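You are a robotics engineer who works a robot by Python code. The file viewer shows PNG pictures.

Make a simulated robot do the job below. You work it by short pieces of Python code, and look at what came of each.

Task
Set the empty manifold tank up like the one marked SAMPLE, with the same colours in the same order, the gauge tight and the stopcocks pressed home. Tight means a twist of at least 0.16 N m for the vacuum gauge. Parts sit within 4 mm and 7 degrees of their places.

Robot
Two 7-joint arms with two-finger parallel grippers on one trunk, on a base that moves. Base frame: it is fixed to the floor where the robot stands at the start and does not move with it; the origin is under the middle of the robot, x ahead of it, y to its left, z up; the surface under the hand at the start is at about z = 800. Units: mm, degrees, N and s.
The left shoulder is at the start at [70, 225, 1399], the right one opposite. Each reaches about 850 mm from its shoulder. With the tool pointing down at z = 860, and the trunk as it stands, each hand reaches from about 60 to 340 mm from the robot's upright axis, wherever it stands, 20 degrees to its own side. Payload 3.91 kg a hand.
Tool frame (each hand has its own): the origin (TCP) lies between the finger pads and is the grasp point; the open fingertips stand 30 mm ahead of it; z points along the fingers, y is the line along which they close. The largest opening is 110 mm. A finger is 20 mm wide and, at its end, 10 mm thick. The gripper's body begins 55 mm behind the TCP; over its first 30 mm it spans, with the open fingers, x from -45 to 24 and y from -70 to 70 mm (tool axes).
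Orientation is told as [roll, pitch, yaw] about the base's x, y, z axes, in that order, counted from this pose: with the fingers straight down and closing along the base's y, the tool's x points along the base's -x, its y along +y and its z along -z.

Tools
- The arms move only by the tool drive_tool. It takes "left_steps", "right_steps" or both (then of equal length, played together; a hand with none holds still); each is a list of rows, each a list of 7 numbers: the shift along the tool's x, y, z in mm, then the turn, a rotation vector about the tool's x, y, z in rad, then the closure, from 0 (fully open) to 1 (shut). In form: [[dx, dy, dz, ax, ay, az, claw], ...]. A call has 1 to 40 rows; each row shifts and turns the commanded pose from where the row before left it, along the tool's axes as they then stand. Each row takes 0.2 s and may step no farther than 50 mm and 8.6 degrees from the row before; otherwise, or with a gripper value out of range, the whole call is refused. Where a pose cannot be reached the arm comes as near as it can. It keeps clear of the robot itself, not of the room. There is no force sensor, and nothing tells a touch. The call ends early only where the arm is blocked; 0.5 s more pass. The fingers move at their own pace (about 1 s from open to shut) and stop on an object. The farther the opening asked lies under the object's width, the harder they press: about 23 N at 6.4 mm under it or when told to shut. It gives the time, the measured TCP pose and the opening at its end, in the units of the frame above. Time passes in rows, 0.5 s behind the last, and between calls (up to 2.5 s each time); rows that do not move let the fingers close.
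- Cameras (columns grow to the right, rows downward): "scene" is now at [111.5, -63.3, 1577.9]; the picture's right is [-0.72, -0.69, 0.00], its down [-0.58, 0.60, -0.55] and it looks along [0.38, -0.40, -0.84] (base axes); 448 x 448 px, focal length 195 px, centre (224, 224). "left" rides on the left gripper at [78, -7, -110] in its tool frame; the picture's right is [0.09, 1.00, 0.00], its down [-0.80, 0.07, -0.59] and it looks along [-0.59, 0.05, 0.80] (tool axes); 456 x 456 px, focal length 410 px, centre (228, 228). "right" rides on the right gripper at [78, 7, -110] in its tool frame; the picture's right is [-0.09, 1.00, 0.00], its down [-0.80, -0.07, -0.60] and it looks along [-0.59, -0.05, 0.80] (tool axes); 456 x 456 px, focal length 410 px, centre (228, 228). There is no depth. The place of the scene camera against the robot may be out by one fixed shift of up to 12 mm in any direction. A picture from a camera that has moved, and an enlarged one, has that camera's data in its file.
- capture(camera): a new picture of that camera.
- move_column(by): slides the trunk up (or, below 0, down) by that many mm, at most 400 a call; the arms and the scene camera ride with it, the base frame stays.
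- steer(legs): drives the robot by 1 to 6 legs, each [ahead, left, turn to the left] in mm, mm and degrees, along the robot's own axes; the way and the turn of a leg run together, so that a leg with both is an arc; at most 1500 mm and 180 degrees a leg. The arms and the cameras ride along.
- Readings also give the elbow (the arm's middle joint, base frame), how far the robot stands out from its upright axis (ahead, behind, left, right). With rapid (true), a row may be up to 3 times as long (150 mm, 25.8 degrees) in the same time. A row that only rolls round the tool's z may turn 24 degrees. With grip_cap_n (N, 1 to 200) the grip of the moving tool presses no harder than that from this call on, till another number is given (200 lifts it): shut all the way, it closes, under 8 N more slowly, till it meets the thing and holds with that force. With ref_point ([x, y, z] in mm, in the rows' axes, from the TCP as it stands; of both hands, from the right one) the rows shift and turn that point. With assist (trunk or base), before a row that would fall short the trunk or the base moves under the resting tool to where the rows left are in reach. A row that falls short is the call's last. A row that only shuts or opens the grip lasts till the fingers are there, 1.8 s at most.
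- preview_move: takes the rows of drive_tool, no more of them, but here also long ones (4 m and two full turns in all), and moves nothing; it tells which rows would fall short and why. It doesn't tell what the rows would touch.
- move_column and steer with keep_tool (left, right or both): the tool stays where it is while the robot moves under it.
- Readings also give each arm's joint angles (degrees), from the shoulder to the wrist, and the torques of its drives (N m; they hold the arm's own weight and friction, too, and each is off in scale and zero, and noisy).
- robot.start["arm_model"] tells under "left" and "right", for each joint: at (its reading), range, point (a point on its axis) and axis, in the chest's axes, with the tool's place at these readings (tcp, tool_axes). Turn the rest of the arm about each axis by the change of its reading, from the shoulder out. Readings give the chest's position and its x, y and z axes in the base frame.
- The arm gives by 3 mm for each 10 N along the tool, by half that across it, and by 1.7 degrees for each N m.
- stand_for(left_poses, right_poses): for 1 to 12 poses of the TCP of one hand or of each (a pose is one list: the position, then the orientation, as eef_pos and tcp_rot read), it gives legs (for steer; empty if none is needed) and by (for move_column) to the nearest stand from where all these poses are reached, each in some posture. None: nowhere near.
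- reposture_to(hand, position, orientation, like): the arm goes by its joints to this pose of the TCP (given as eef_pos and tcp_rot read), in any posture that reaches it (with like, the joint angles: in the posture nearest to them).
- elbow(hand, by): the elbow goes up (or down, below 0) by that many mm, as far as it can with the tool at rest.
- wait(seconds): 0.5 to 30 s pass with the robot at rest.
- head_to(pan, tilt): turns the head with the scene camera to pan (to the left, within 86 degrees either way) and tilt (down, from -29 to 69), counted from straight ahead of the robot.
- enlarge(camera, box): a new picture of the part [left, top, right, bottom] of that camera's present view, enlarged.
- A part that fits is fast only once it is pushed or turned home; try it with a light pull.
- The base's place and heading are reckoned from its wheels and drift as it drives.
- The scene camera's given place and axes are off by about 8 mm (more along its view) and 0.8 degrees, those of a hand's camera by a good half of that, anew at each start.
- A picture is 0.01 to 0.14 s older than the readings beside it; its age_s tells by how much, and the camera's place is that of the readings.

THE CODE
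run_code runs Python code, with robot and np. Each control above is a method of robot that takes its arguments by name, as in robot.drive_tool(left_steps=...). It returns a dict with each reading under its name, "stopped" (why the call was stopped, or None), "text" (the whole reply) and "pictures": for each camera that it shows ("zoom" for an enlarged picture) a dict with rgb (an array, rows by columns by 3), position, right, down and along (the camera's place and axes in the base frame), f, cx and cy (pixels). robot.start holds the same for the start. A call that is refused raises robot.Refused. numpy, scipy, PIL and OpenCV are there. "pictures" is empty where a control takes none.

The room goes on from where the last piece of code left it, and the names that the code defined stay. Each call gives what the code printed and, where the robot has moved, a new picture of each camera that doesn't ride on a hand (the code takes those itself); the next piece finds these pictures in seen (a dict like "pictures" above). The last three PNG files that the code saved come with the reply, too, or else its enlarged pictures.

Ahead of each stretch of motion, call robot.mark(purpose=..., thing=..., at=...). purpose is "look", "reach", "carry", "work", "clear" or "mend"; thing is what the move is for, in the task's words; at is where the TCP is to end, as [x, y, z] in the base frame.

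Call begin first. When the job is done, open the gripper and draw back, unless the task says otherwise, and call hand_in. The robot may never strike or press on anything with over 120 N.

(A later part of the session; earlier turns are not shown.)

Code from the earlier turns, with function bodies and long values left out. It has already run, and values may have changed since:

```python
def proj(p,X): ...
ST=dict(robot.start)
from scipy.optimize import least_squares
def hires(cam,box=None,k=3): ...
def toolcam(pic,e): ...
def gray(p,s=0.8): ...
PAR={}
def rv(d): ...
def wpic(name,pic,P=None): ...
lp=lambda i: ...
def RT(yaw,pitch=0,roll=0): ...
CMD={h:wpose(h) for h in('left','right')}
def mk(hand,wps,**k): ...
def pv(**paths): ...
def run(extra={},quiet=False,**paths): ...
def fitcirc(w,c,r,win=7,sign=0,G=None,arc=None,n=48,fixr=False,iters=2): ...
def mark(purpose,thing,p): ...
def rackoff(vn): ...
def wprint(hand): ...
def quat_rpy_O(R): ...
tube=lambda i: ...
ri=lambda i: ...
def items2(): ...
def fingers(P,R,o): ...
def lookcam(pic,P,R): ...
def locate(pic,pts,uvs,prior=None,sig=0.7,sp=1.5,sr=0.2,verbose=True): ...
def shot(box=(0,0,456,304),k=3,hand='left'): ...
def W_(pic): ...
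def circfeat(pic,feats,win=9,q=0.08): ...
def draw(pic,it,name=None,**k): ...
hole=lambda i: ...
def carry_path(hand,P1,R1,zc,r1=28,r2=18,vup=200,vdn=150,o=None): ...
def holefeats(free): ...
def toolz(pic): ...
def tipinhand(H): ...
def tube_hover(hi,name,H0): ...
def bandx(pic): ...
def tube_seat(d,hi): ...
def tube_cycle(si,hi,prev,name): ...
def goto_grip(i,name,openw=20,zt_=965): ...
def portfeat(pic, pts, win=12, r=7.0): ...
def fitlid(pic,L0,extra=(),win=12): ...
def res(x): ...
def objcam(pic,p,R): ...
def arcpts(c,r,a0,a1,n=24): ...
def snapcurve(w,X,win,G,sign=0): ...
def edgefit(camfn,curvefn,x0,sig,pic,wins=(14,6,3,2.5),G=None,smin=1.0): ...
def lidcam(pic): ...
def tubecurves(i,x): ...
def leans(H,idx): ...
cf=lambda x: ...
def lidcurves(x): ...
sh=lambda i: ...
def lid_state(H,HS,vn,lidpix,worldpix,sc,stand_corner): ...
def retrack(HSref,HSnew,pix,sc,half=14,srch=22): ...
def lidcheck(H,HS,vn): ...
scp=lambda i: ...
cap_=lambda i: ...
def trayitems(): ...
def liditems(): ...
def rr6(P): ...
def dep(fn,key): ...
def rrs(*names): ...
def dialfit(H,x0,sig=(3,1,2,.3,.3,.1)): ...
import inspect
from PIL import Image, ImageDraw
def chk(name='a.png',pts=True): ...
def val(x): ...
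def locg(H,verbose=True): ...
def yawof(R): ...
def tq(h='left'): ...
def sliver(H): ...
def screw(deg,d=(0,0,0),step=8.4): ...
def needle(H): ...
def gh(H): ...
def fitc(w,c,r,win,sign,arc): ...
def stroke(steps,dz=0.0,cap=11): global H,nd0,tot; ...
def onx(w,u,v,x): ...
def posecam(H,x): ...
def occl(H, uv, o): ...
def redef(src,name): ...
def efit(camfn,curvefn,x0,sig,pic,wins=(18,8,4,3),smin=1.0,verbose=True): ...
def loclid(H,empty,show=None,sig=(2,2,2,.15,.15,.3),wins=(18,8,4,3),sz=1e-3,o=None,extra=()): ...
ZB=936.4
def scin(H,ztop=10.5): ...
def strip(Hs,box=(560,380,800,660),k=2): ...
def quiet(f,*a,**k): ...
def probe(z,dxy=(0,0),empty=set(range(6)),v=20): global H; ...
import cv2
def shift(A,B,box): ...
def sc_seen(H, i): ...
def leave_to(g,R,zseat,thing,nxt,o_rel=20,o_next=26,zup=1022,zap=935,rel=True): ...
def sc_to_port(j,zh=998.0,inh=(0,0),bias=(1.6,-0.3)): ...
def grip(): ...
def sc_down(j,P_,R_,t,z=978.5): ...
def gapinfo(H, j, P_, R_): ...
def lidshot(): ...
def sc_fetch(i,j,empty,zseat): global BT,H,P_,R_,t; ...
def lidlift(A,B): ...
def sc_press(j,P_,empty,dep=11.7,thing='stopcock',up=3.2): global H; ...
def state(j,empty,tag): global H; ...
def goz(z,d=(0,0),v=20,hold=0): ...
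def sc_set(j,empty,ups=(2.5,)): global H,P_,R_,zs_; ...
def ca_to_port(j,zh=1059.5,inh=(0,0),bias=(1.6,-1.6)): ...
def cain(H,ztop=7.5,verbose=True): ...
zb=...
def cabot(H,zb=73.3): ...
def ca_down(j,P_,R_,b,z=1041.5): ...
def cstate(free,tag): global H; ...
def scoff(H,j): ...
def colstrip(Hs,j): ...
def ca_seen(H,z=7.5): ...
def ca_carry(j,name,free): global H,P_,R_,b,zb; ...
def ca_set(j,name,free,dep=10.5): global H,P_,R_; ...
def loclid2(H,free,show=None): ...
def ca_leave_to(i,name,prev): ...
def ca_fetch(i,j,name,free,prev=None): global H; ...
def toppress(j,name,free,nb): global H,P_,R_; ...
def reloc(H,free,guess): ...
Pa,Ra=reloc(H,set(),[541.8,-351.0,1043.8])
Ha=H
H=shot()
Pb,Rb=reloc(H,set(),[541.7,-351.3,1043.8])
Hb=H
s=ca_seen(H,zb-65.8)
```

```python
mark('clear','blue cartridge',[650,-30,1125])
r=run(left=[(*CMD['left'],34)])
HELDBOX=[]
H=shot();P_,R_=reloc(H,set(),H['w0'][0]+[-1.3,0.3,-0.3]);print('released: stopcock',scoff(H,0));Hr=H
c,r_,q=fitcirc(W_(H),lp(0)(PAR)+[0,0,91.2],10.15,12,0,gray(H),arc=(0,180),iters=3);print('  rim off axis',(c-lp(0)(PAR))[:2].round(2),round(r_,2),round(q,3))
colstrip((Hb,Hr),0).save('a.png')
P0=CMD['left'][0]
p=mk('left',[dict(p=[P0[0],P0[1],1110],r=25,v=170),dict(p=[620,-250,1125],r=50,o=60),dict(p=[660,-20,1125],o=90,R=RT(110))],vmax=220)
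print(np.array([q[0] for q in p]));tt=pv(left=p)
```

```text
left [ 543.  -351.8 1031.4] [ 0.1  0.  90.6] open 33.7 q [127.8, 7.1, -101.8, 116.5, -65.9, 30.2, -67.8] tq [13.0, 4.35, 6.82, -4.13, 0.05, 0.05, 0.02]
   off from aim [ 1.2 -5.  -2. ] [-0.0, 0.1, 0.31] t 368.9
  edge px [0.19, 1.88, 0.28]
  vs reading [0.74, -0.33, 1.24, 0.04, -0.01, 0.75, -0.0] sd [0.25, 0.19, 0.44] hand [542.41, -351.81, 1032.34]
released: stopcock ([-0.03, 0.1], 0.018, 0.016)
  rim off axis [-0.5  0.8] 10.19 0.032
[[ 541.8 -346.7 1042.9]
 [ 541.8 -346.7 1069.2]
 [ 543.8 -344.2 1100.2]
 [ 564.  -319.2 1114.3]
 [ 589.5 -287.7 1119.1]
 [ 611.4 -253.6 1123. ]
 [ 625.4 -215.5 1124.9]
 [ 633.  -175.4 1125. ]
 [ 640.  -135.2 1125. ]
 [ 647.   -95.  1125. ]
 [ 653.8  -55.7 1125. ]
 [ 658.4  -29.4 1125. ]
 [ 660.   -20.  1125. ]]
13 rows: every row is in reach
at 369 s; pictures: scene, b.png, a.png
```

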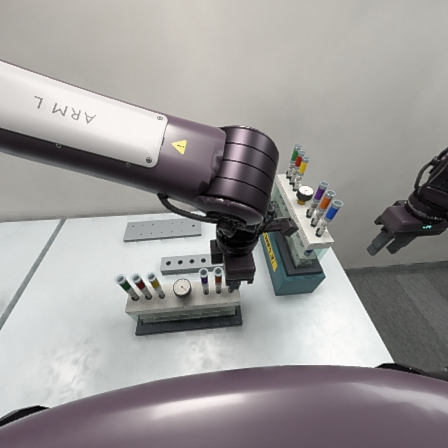

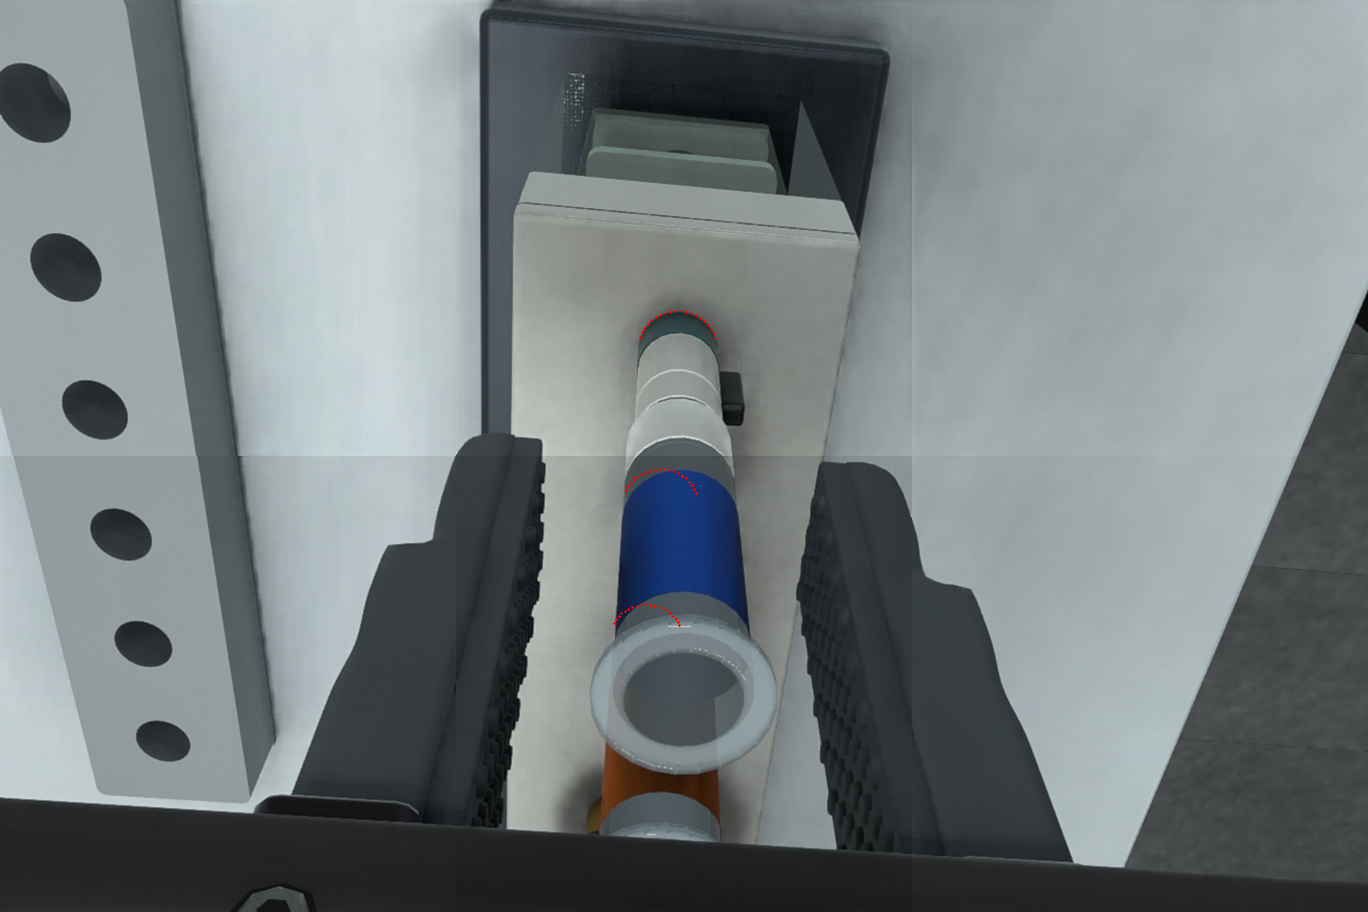

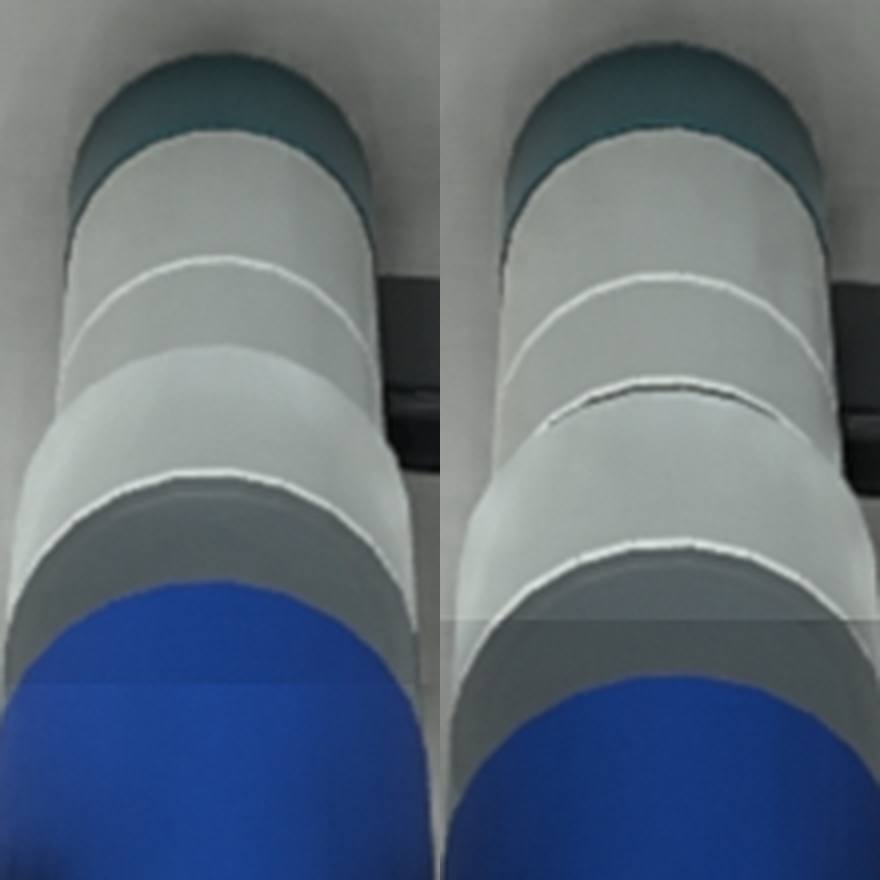

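```python
HELDBOX=[(-11,11,30,40),(-8,8,30,100)]
def occl(H,uv,o):
    tc=toolcam(H,PAR['m_left'])
    m=np.zeros(H['rgb'].shape[:2],np.uint8);h=o/2
    for (y0,y1,z0,z1) in [(h-1,h+11,0,31),(h-1,h+16,-55,4),(-h-11,-h+1,0,31),(-h-16,-h+1,-55,4)]+HELDBOX:
        X=np.array([[x,y,z] for x in(-11,11 if (y0*y1>0) else 9) for y in(y0,y1) for z in(z0,z1)],float)
        cv2.fillConvexPoly(m,cv2.convexHull(proj(tc,X).astype(np.int32)),1)
    m[330:]=1
    u=np.clip(uv.astype(int),0,[m.shape[1]-1,m.shape[0]-1]);return m[u[:,1],u[:,0]]>0
HELDBOX=[]
X=lp(0)(PAR);nb=(0.5,-4.2);c=np.array([X[0]-nb[0],X[1]-nb[1],1076.5])
mark('work','blue cartridge',[X[0],X[1],1069.7])
p=mk('left',[dict(p=c,v=120)]);p.append((c,p[-1][1],11));r=run(left=p)
H=shot();P_,R_=reloc(H,set(),H['w0'][0]+[-1.3,0.5,-0.3]);print('above: hand-port',(P_-X).round(2),'bias',(P_-c).round(2),scoff(H,0));H1=H
```

```text
left [ 544.  -347.6 1075.9] [ 0.2  0.  90.6] open 10.8 q [132.2, 9.4, -98.3, 115.3, -69.2, 36.8, -70.2] tq [11.94, 3.58, 6.31, -4.91, 0.03, -0.06, 0.02]
   off from aim [ 3.  -3.  -0.6] [-0.0, 0.2, 0.31] t 371.0
  edge px [0.09]
  vs reading [-0.59, -0.75, 0.05, -0.01, 0.01, -0.0, -0.0] sd [0.36, 0.47, 1.15] hand [542.15, -347.82, 1075.65]
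above: hand-port [  0.6   0.9 129.8] bias [ 1.1 -3.3 -0.8] ([-0.01, 0.07], 0.021, 0.019)
at 371 s; pictures: scene, b.png
```

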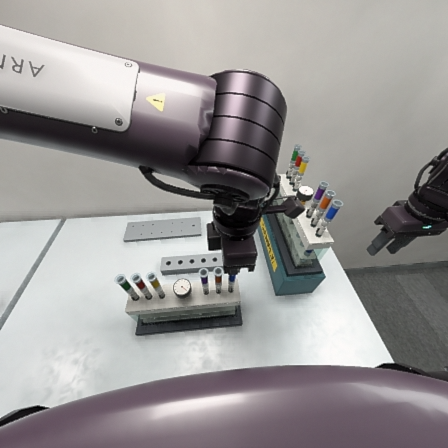

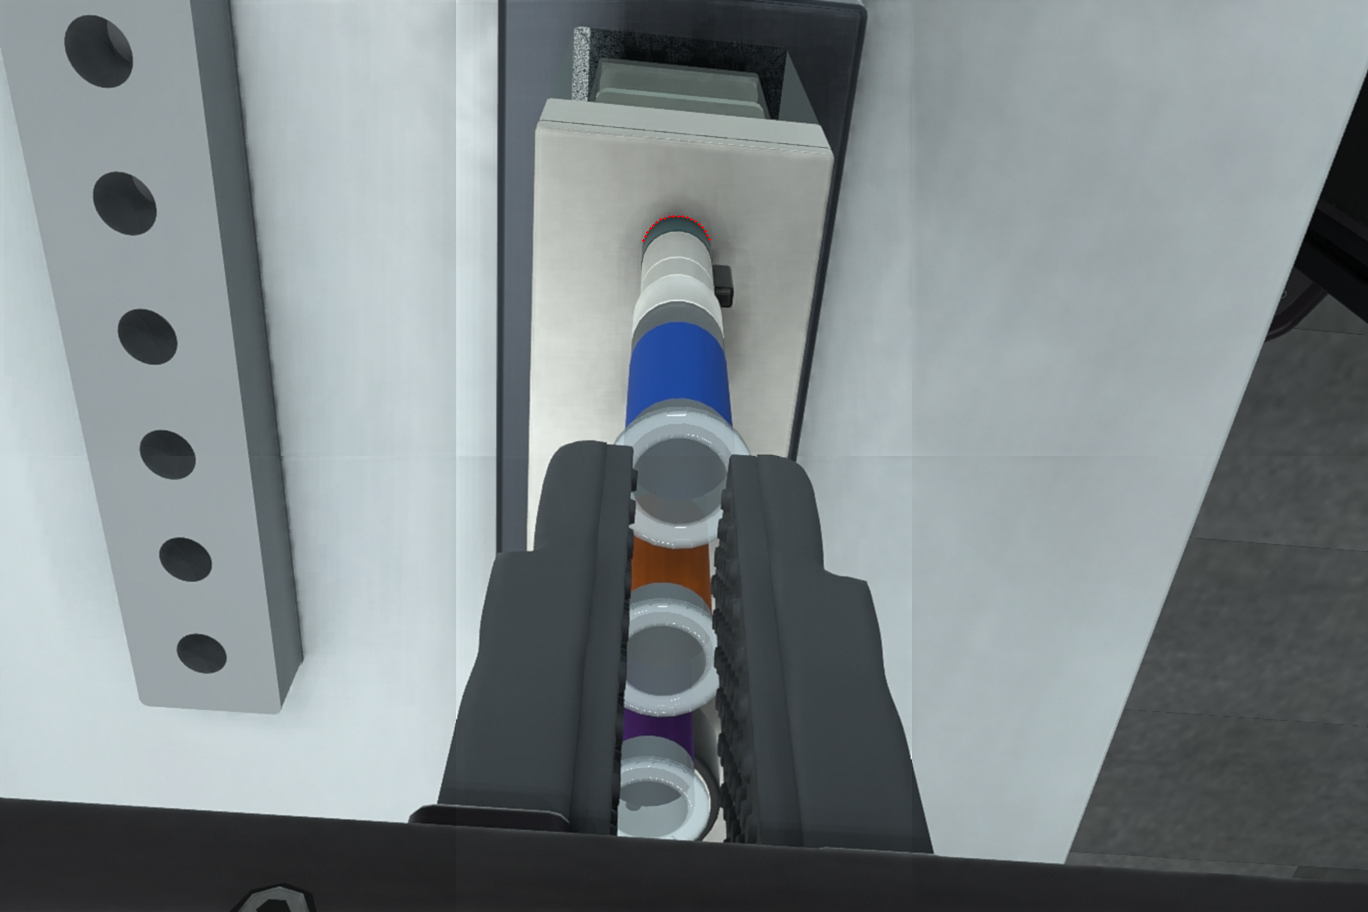

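```python
p=mk('left',[dict(p=[c[0]-0.3,c[1],1069.0],v=20),dict(p=[c[0]-0.8,c[1]+1.1,1059.5],v=14)]);r=run(left=p)
H=shot();P_,R_=reloc(H,set(),[541.6,-348.8,1069.6]);print('pressed: hand-port',(P_-X).round(2),scoff(H,0));H2=H
mark('clear','blue cartridge',[X[0],X[1],1076])
p=mk('left',[dict(p=[c[0]-0.3,c[1]-0.3,1072.0],v=20),dict(p=[c[0]-0.3,c[1]-0.3,1076.5],v=30)]);r=run(left=p)
H=shot();P_,R_=reloc(H,set(),[541.8,-348.2,1075.6]);print('off: hand-port',(P_-X).round(2),scoff(H,0));H3=H
colstrip((H1,H2,H3),0).save('a.png')
```

```text
left [ 543.8 -347.  1070.1] [-0.2  0.6 90.7] open 10.8 q [132.0, 9.5, -99.4, 116.0, -67.6, 35.6, -69.4] tq [4.7, -0.79, -0.35, 0.79, 0.13, -0.04, 0.0]
   off from aim [ 3.5 -3.6 10.6] [-0.6, -0.21, 0.41] t 372.4
  edge px [0.12]
  vs reading [-0.17, 1.52, 0.25, 0.02, 0.0, 0.0, -0.0] sd [0.35, 0.45, 1.15] hand [541.43, -347.28, 1069.85]
pressed: hand-port [ -0.1   1.5 124. ] ([-0.03, 0.11], 0.018, 0.016)
left [ 542.9 -347.3 1075.3] [ 0.1  0.  90.5] open 10.8 q [132.8, 9.3, -98.8, 115.4, -68.4, 37.1, -69.8] tq [12.21, 4.08, 6.27, -5.31, -0.01, 0.03, -0.03]
   off from aim [ 2.2 -2.5 -1.2] [-0.0, 0.1, 0.21] t 373.7
  edge px [0.1]
  vs reading [-0.42, -0.18, -0.02, -0.0, 0.01, -0.0, 0.0] sd [0.36, 0.47, 1.15] hand [541.38, -348.38, 1075.58]
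off: hand-port [ -0.2   0.4 129.8] ([-0.03, 0.09], 0.012, 0.016)
at 374 s; pictures: scene, b.png, a.png
```

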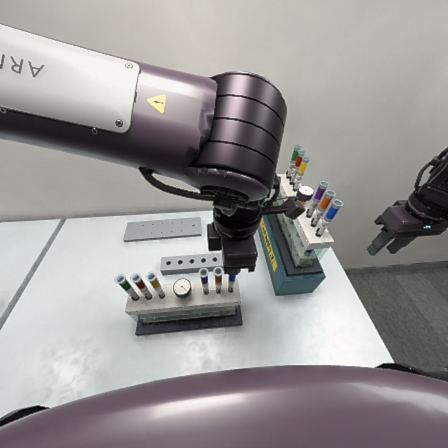

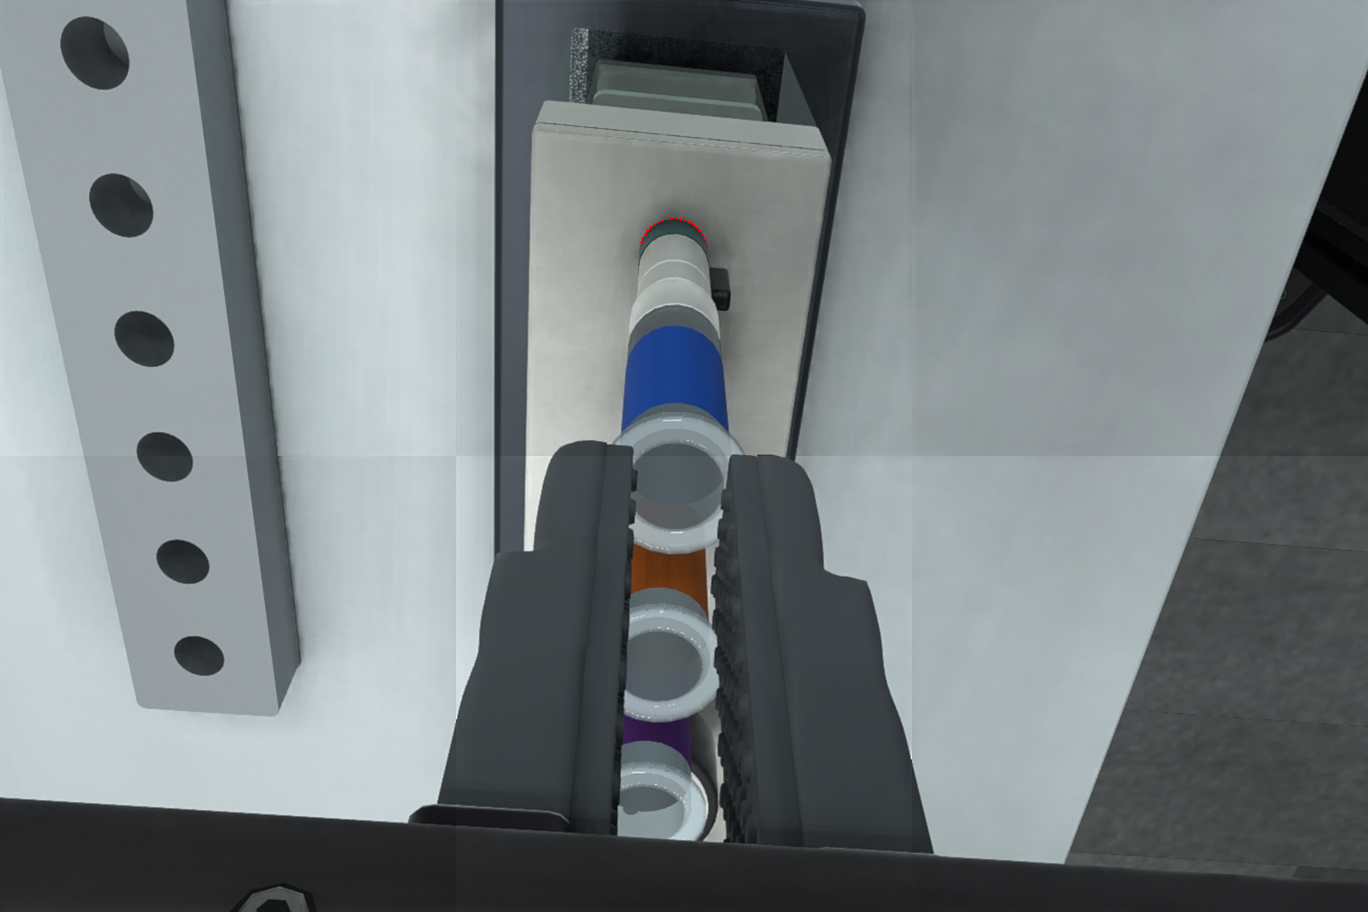

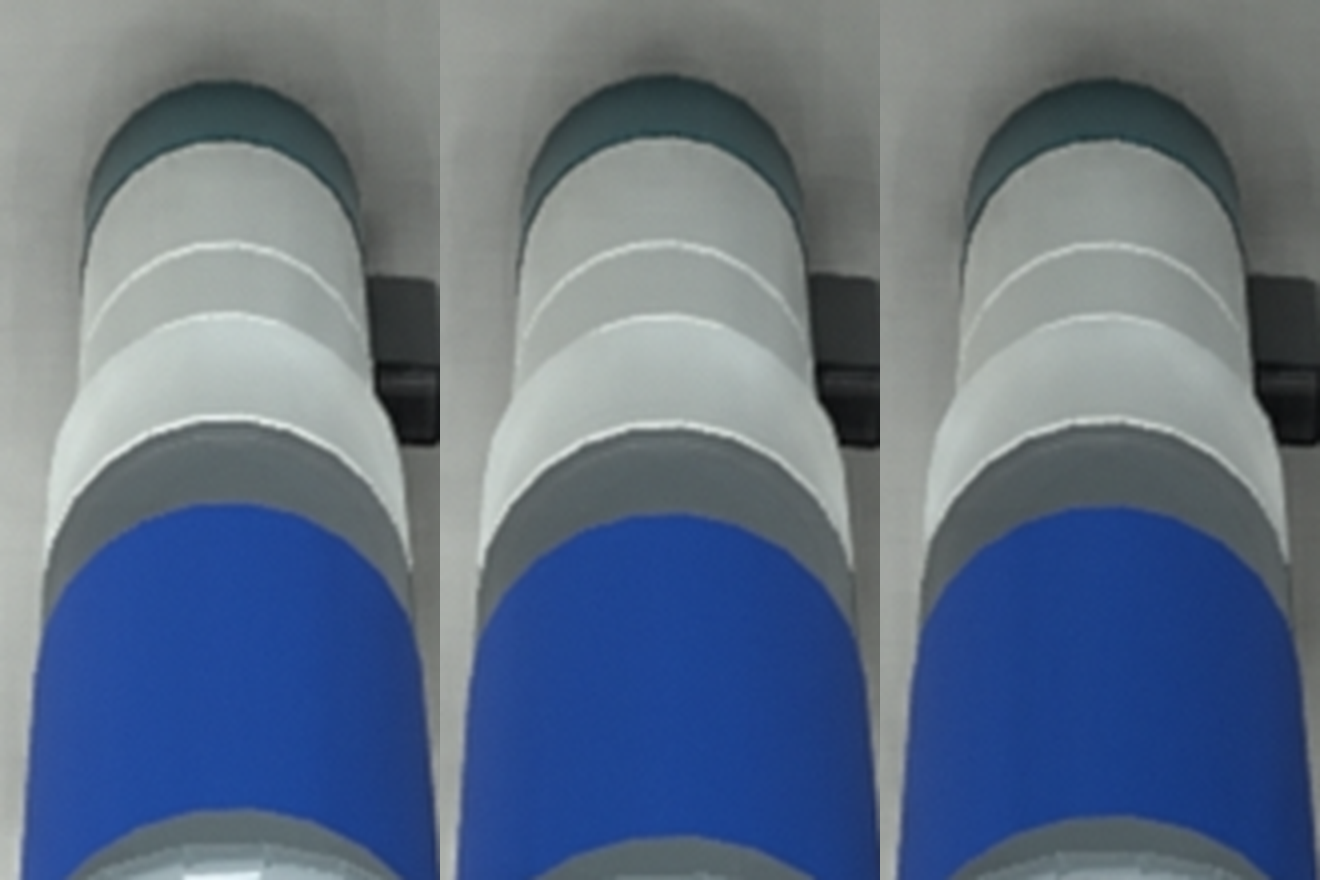

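```python
P0=CMD['left'][0]
p=mk('left',[dict(p=[P0[0],P0[1],1115],r=25,v=170),dict(p=[620,-250,1130],r=50,o=60),dict(p=[670,0,1130],o=90,R=RT(110))],vmax=220)
tt=pv(left=p);assert 'every row' in tt
mark('clear','blue cartridge',[670,0,1130])
r=run(left=p)
F1=hires('scene',(108,258,256,332),6);Image.fromarray(F1['rgb']).resize((1792,896),Image.LANCZOS).save('a.png')
F2=hires('scene',(250,140,354,296),4);Image.fromarray(F2['rgb']).save('b.png');print(F2['rgb'].shape)
```

```text
12 rows: every row is in reach
left [ 673.4   -1.3 1128.3] [  0.2   0.2 110. ] open 92.6 q [155.7, 44.0, -143.3, 103.7, -81.5, 40.6, -118.9] tq [12.34, -6.93, 6.98, -5.25, 0.04, 0.09, -0.06]
   off from aim [ 3.4 -1.3 -1.7] [-0.26, 0.12, 0.01] t 377.0
(896, 448, 3)
at 377 s; pictures: scene, a.png, b.png
```

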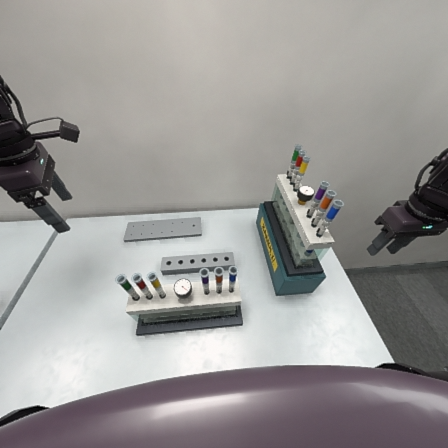

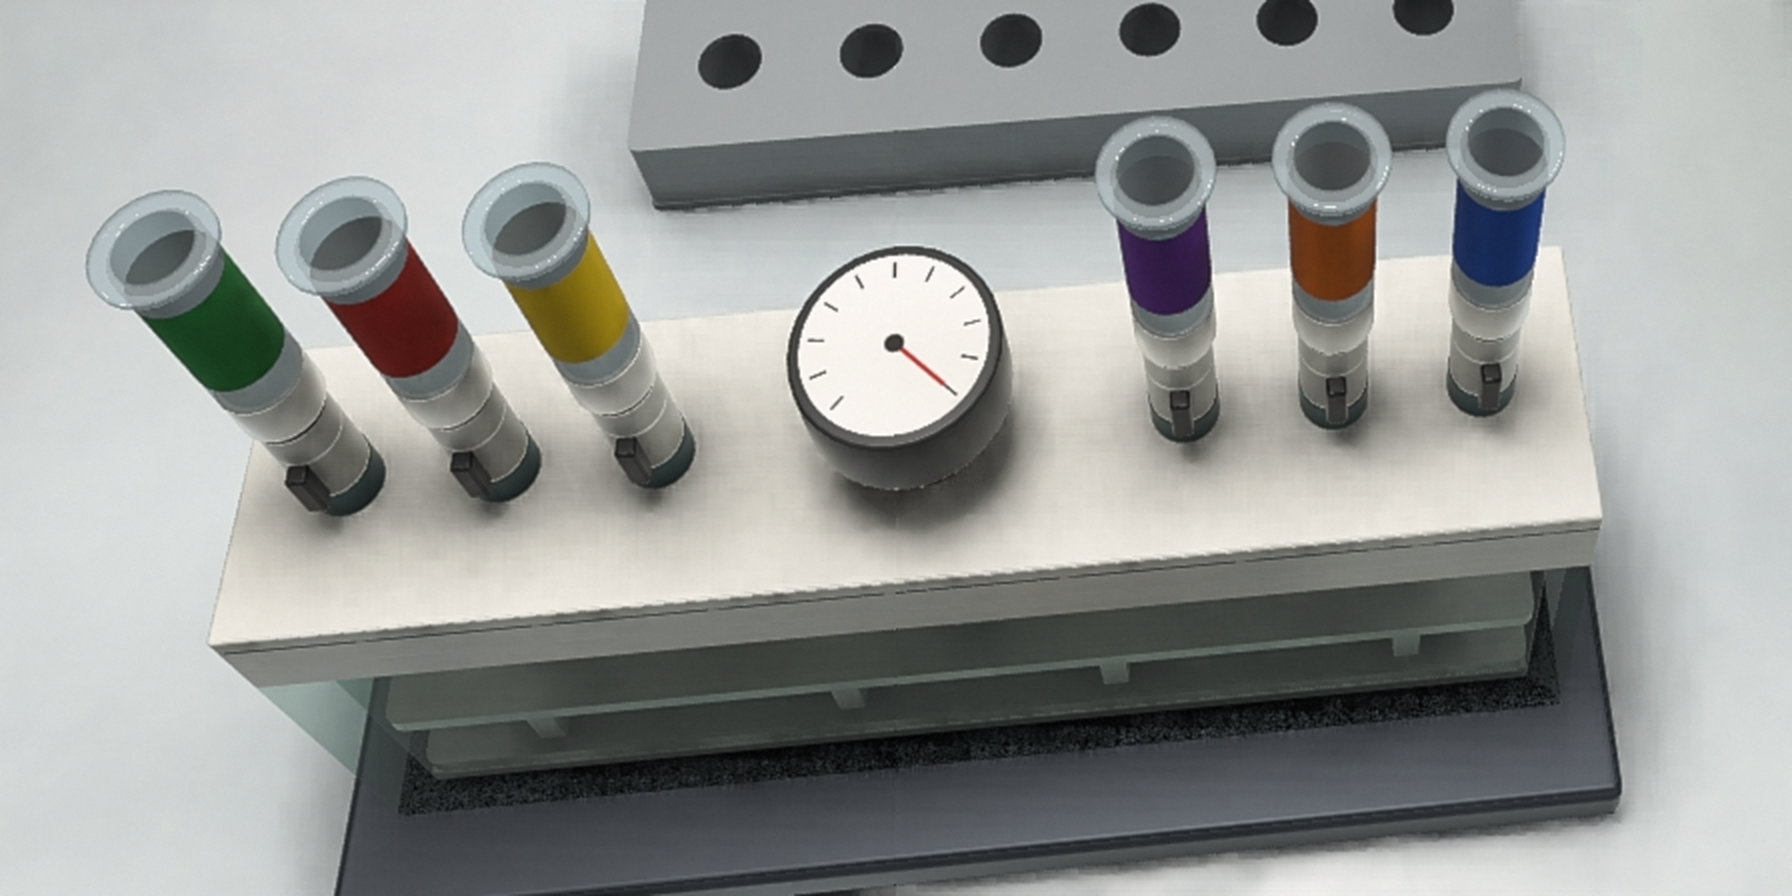

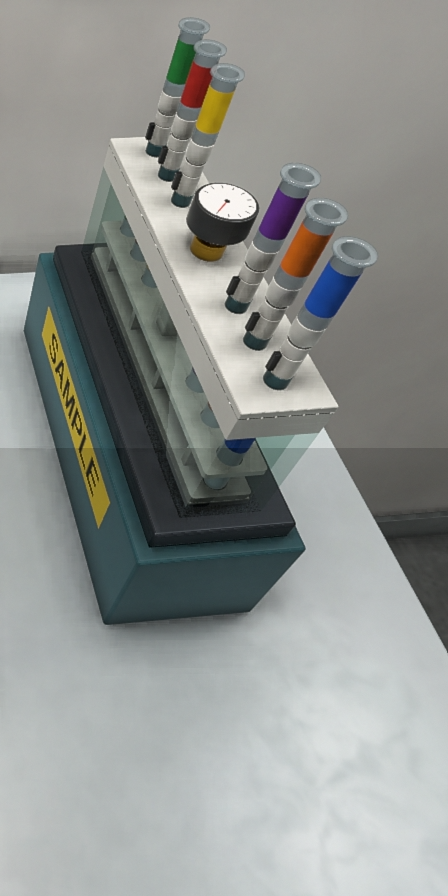

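```python
w0=wpic('S18',F1);G=gray(F1)
def scam(x):
    d=dict(w0);R=rv(x[3:6]);d['position']=w0['position']+x[:3]
    for k in('right','down','along'): d[k]=R@w0[k]
    return d
# rough start from the six port feet
uv0=np.array([(341,481),(497,468),(652,454),(1184,407),(1333,394),(1481,382)])/2.0
Xs=np.array([np.r_[lp(i)(PAR)[:2],ZB] for i in (5,4,3,2,1,0)])
s=least_squares(lambda x:np.r_[(proj(scam(x),Xs)-uv0).ravel()/1.5,x/[6,6,6,.4,.4,.4]],np.zeros(6));x0=s.x
tz_=815.1;T=PAR['tank'];th=np.radians(T[2]);Lp=lambda a,b,z:np.array([T[0]+a*np.cos(th)-b*np.sin(th),T[1]+a*np.sin(th)+b*np.cos(th),z])
C=[]
for i in range(6):
    X=np.r_[lp(i)(PAR)[:2],ZB];dv=X-w0['position'];a=np.degrees(np.arctan2(dv[1],dv[0]))+180
    c=arcpts(X,7,a-70,a+70,24);ang=np.degrees(np.arctan2(c[:,1]-X[1],c[:,0]-X[0]));c=c[np.abs((ang%360)-180)>22];C.append((c,-1))
C.append((arcpts([541,-236.9,978.3],17.53,0,355,60),1))
x,sd,q=efit(scam,lambda x:C,x0,np.array([4,4,4,.4,.4,.4]),F1,wins=(6,4,3,2.5));w=scam(x);print(x.round(2))
for j in range(6):
    X=lp(j)(PAR)+[0,0,91.4];dv=X-w['position'];a=np.degrees(np.arctan2(dv[1],dv[0]))
    c,r,q=fitcirc(w,X,10.1,5,0,G,arc=(a-100,a+100),iters=4);print(j,'rim off axis',(c-X)[:2].round(2),'r',round(r,2),round(q,2))
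im=Image.fromarray(F1['rgb']).resize((1792,896),Image.LANCZOS);d=ImageDraw.Draw(im)
for X,col in liditems()[6:]+[(arcpts(lp(j)(PAR)+[0,0,91.4],10.1,0,360,40),(255,0,0)) for j in range(6)]:
    u=proj(w,np.array(X))*2;d.line([tuple(q) for q in u]+[tuple(u[0])],fill=col)
im.save('a.png')
```

```text
edge px [0.1, 0.08, 0.06, 0.11, 0.06, 0.08, 0.11]
[-2.1  4.3  3.1 -0.1 -0.  -0.2]
0 rim off axis [-0. -0.] r 10.22 0.06
1 rim off axis [ 0.1 -0.2] r 10.04 0.04
2 rim off axis [ 0.1 -0.2] r 10.03 0.05
3 rim off axis [0.4 0.1] r 10.23 0.04
4 rim off axis [ 0.4 -0. ] r 10.21 0.03
5 rim off axis [0.5 0. ] r 10.23 0.03
at 377 s; pictures: a.png
```

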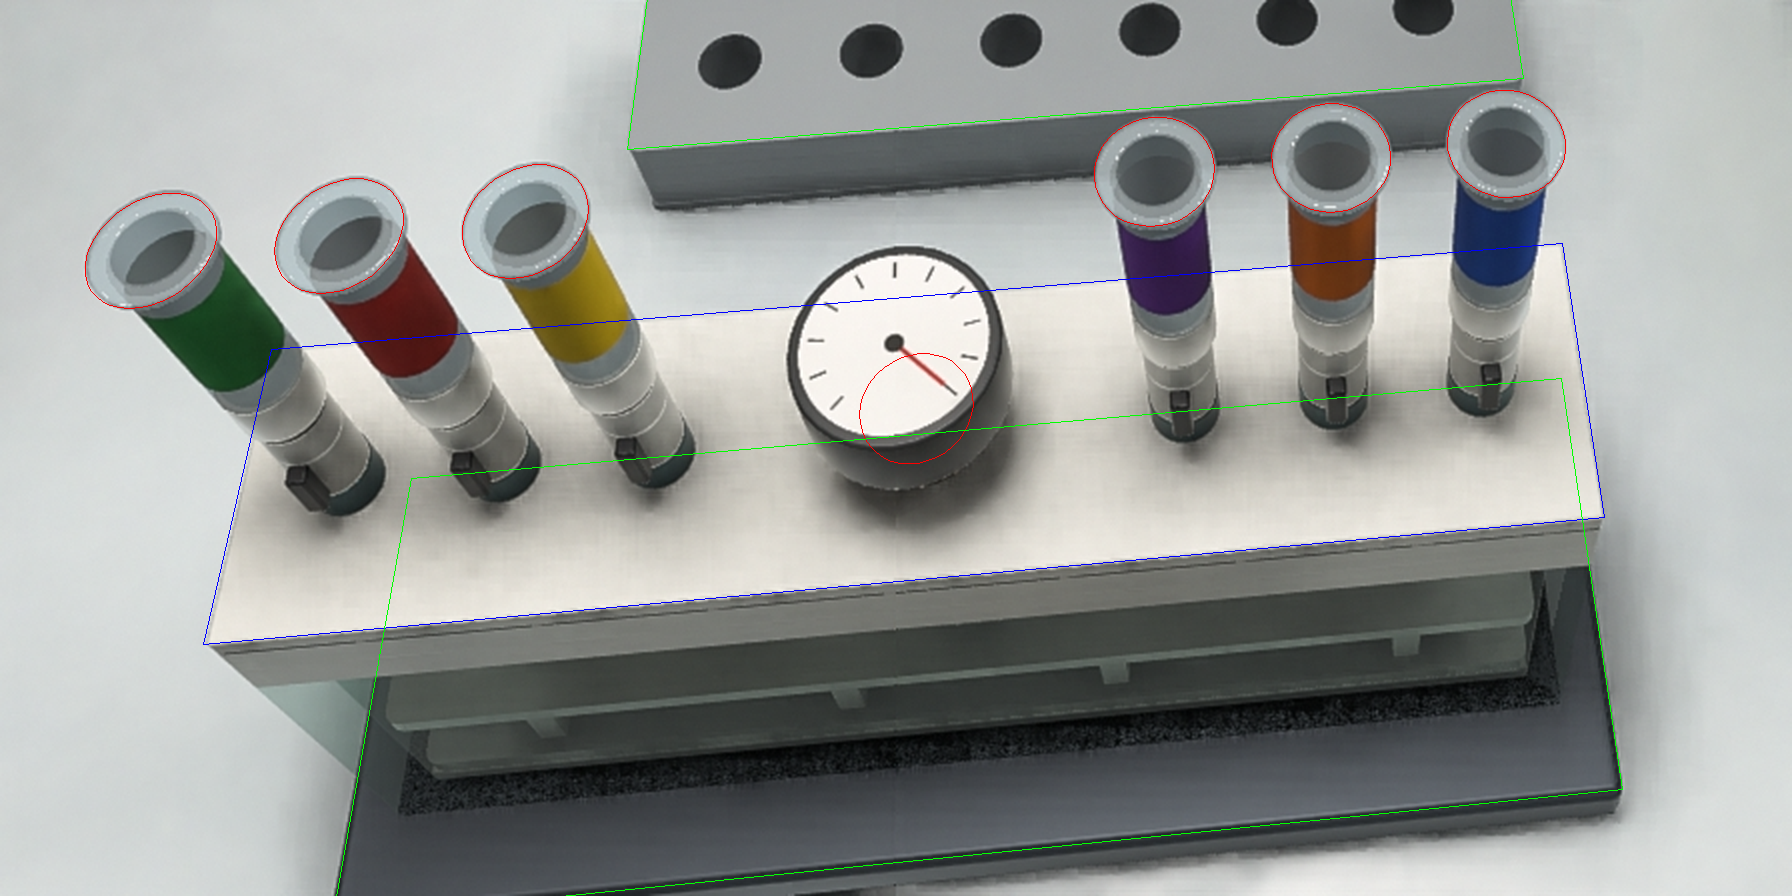

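Request:
hand_in()

```text
Handed in.
```

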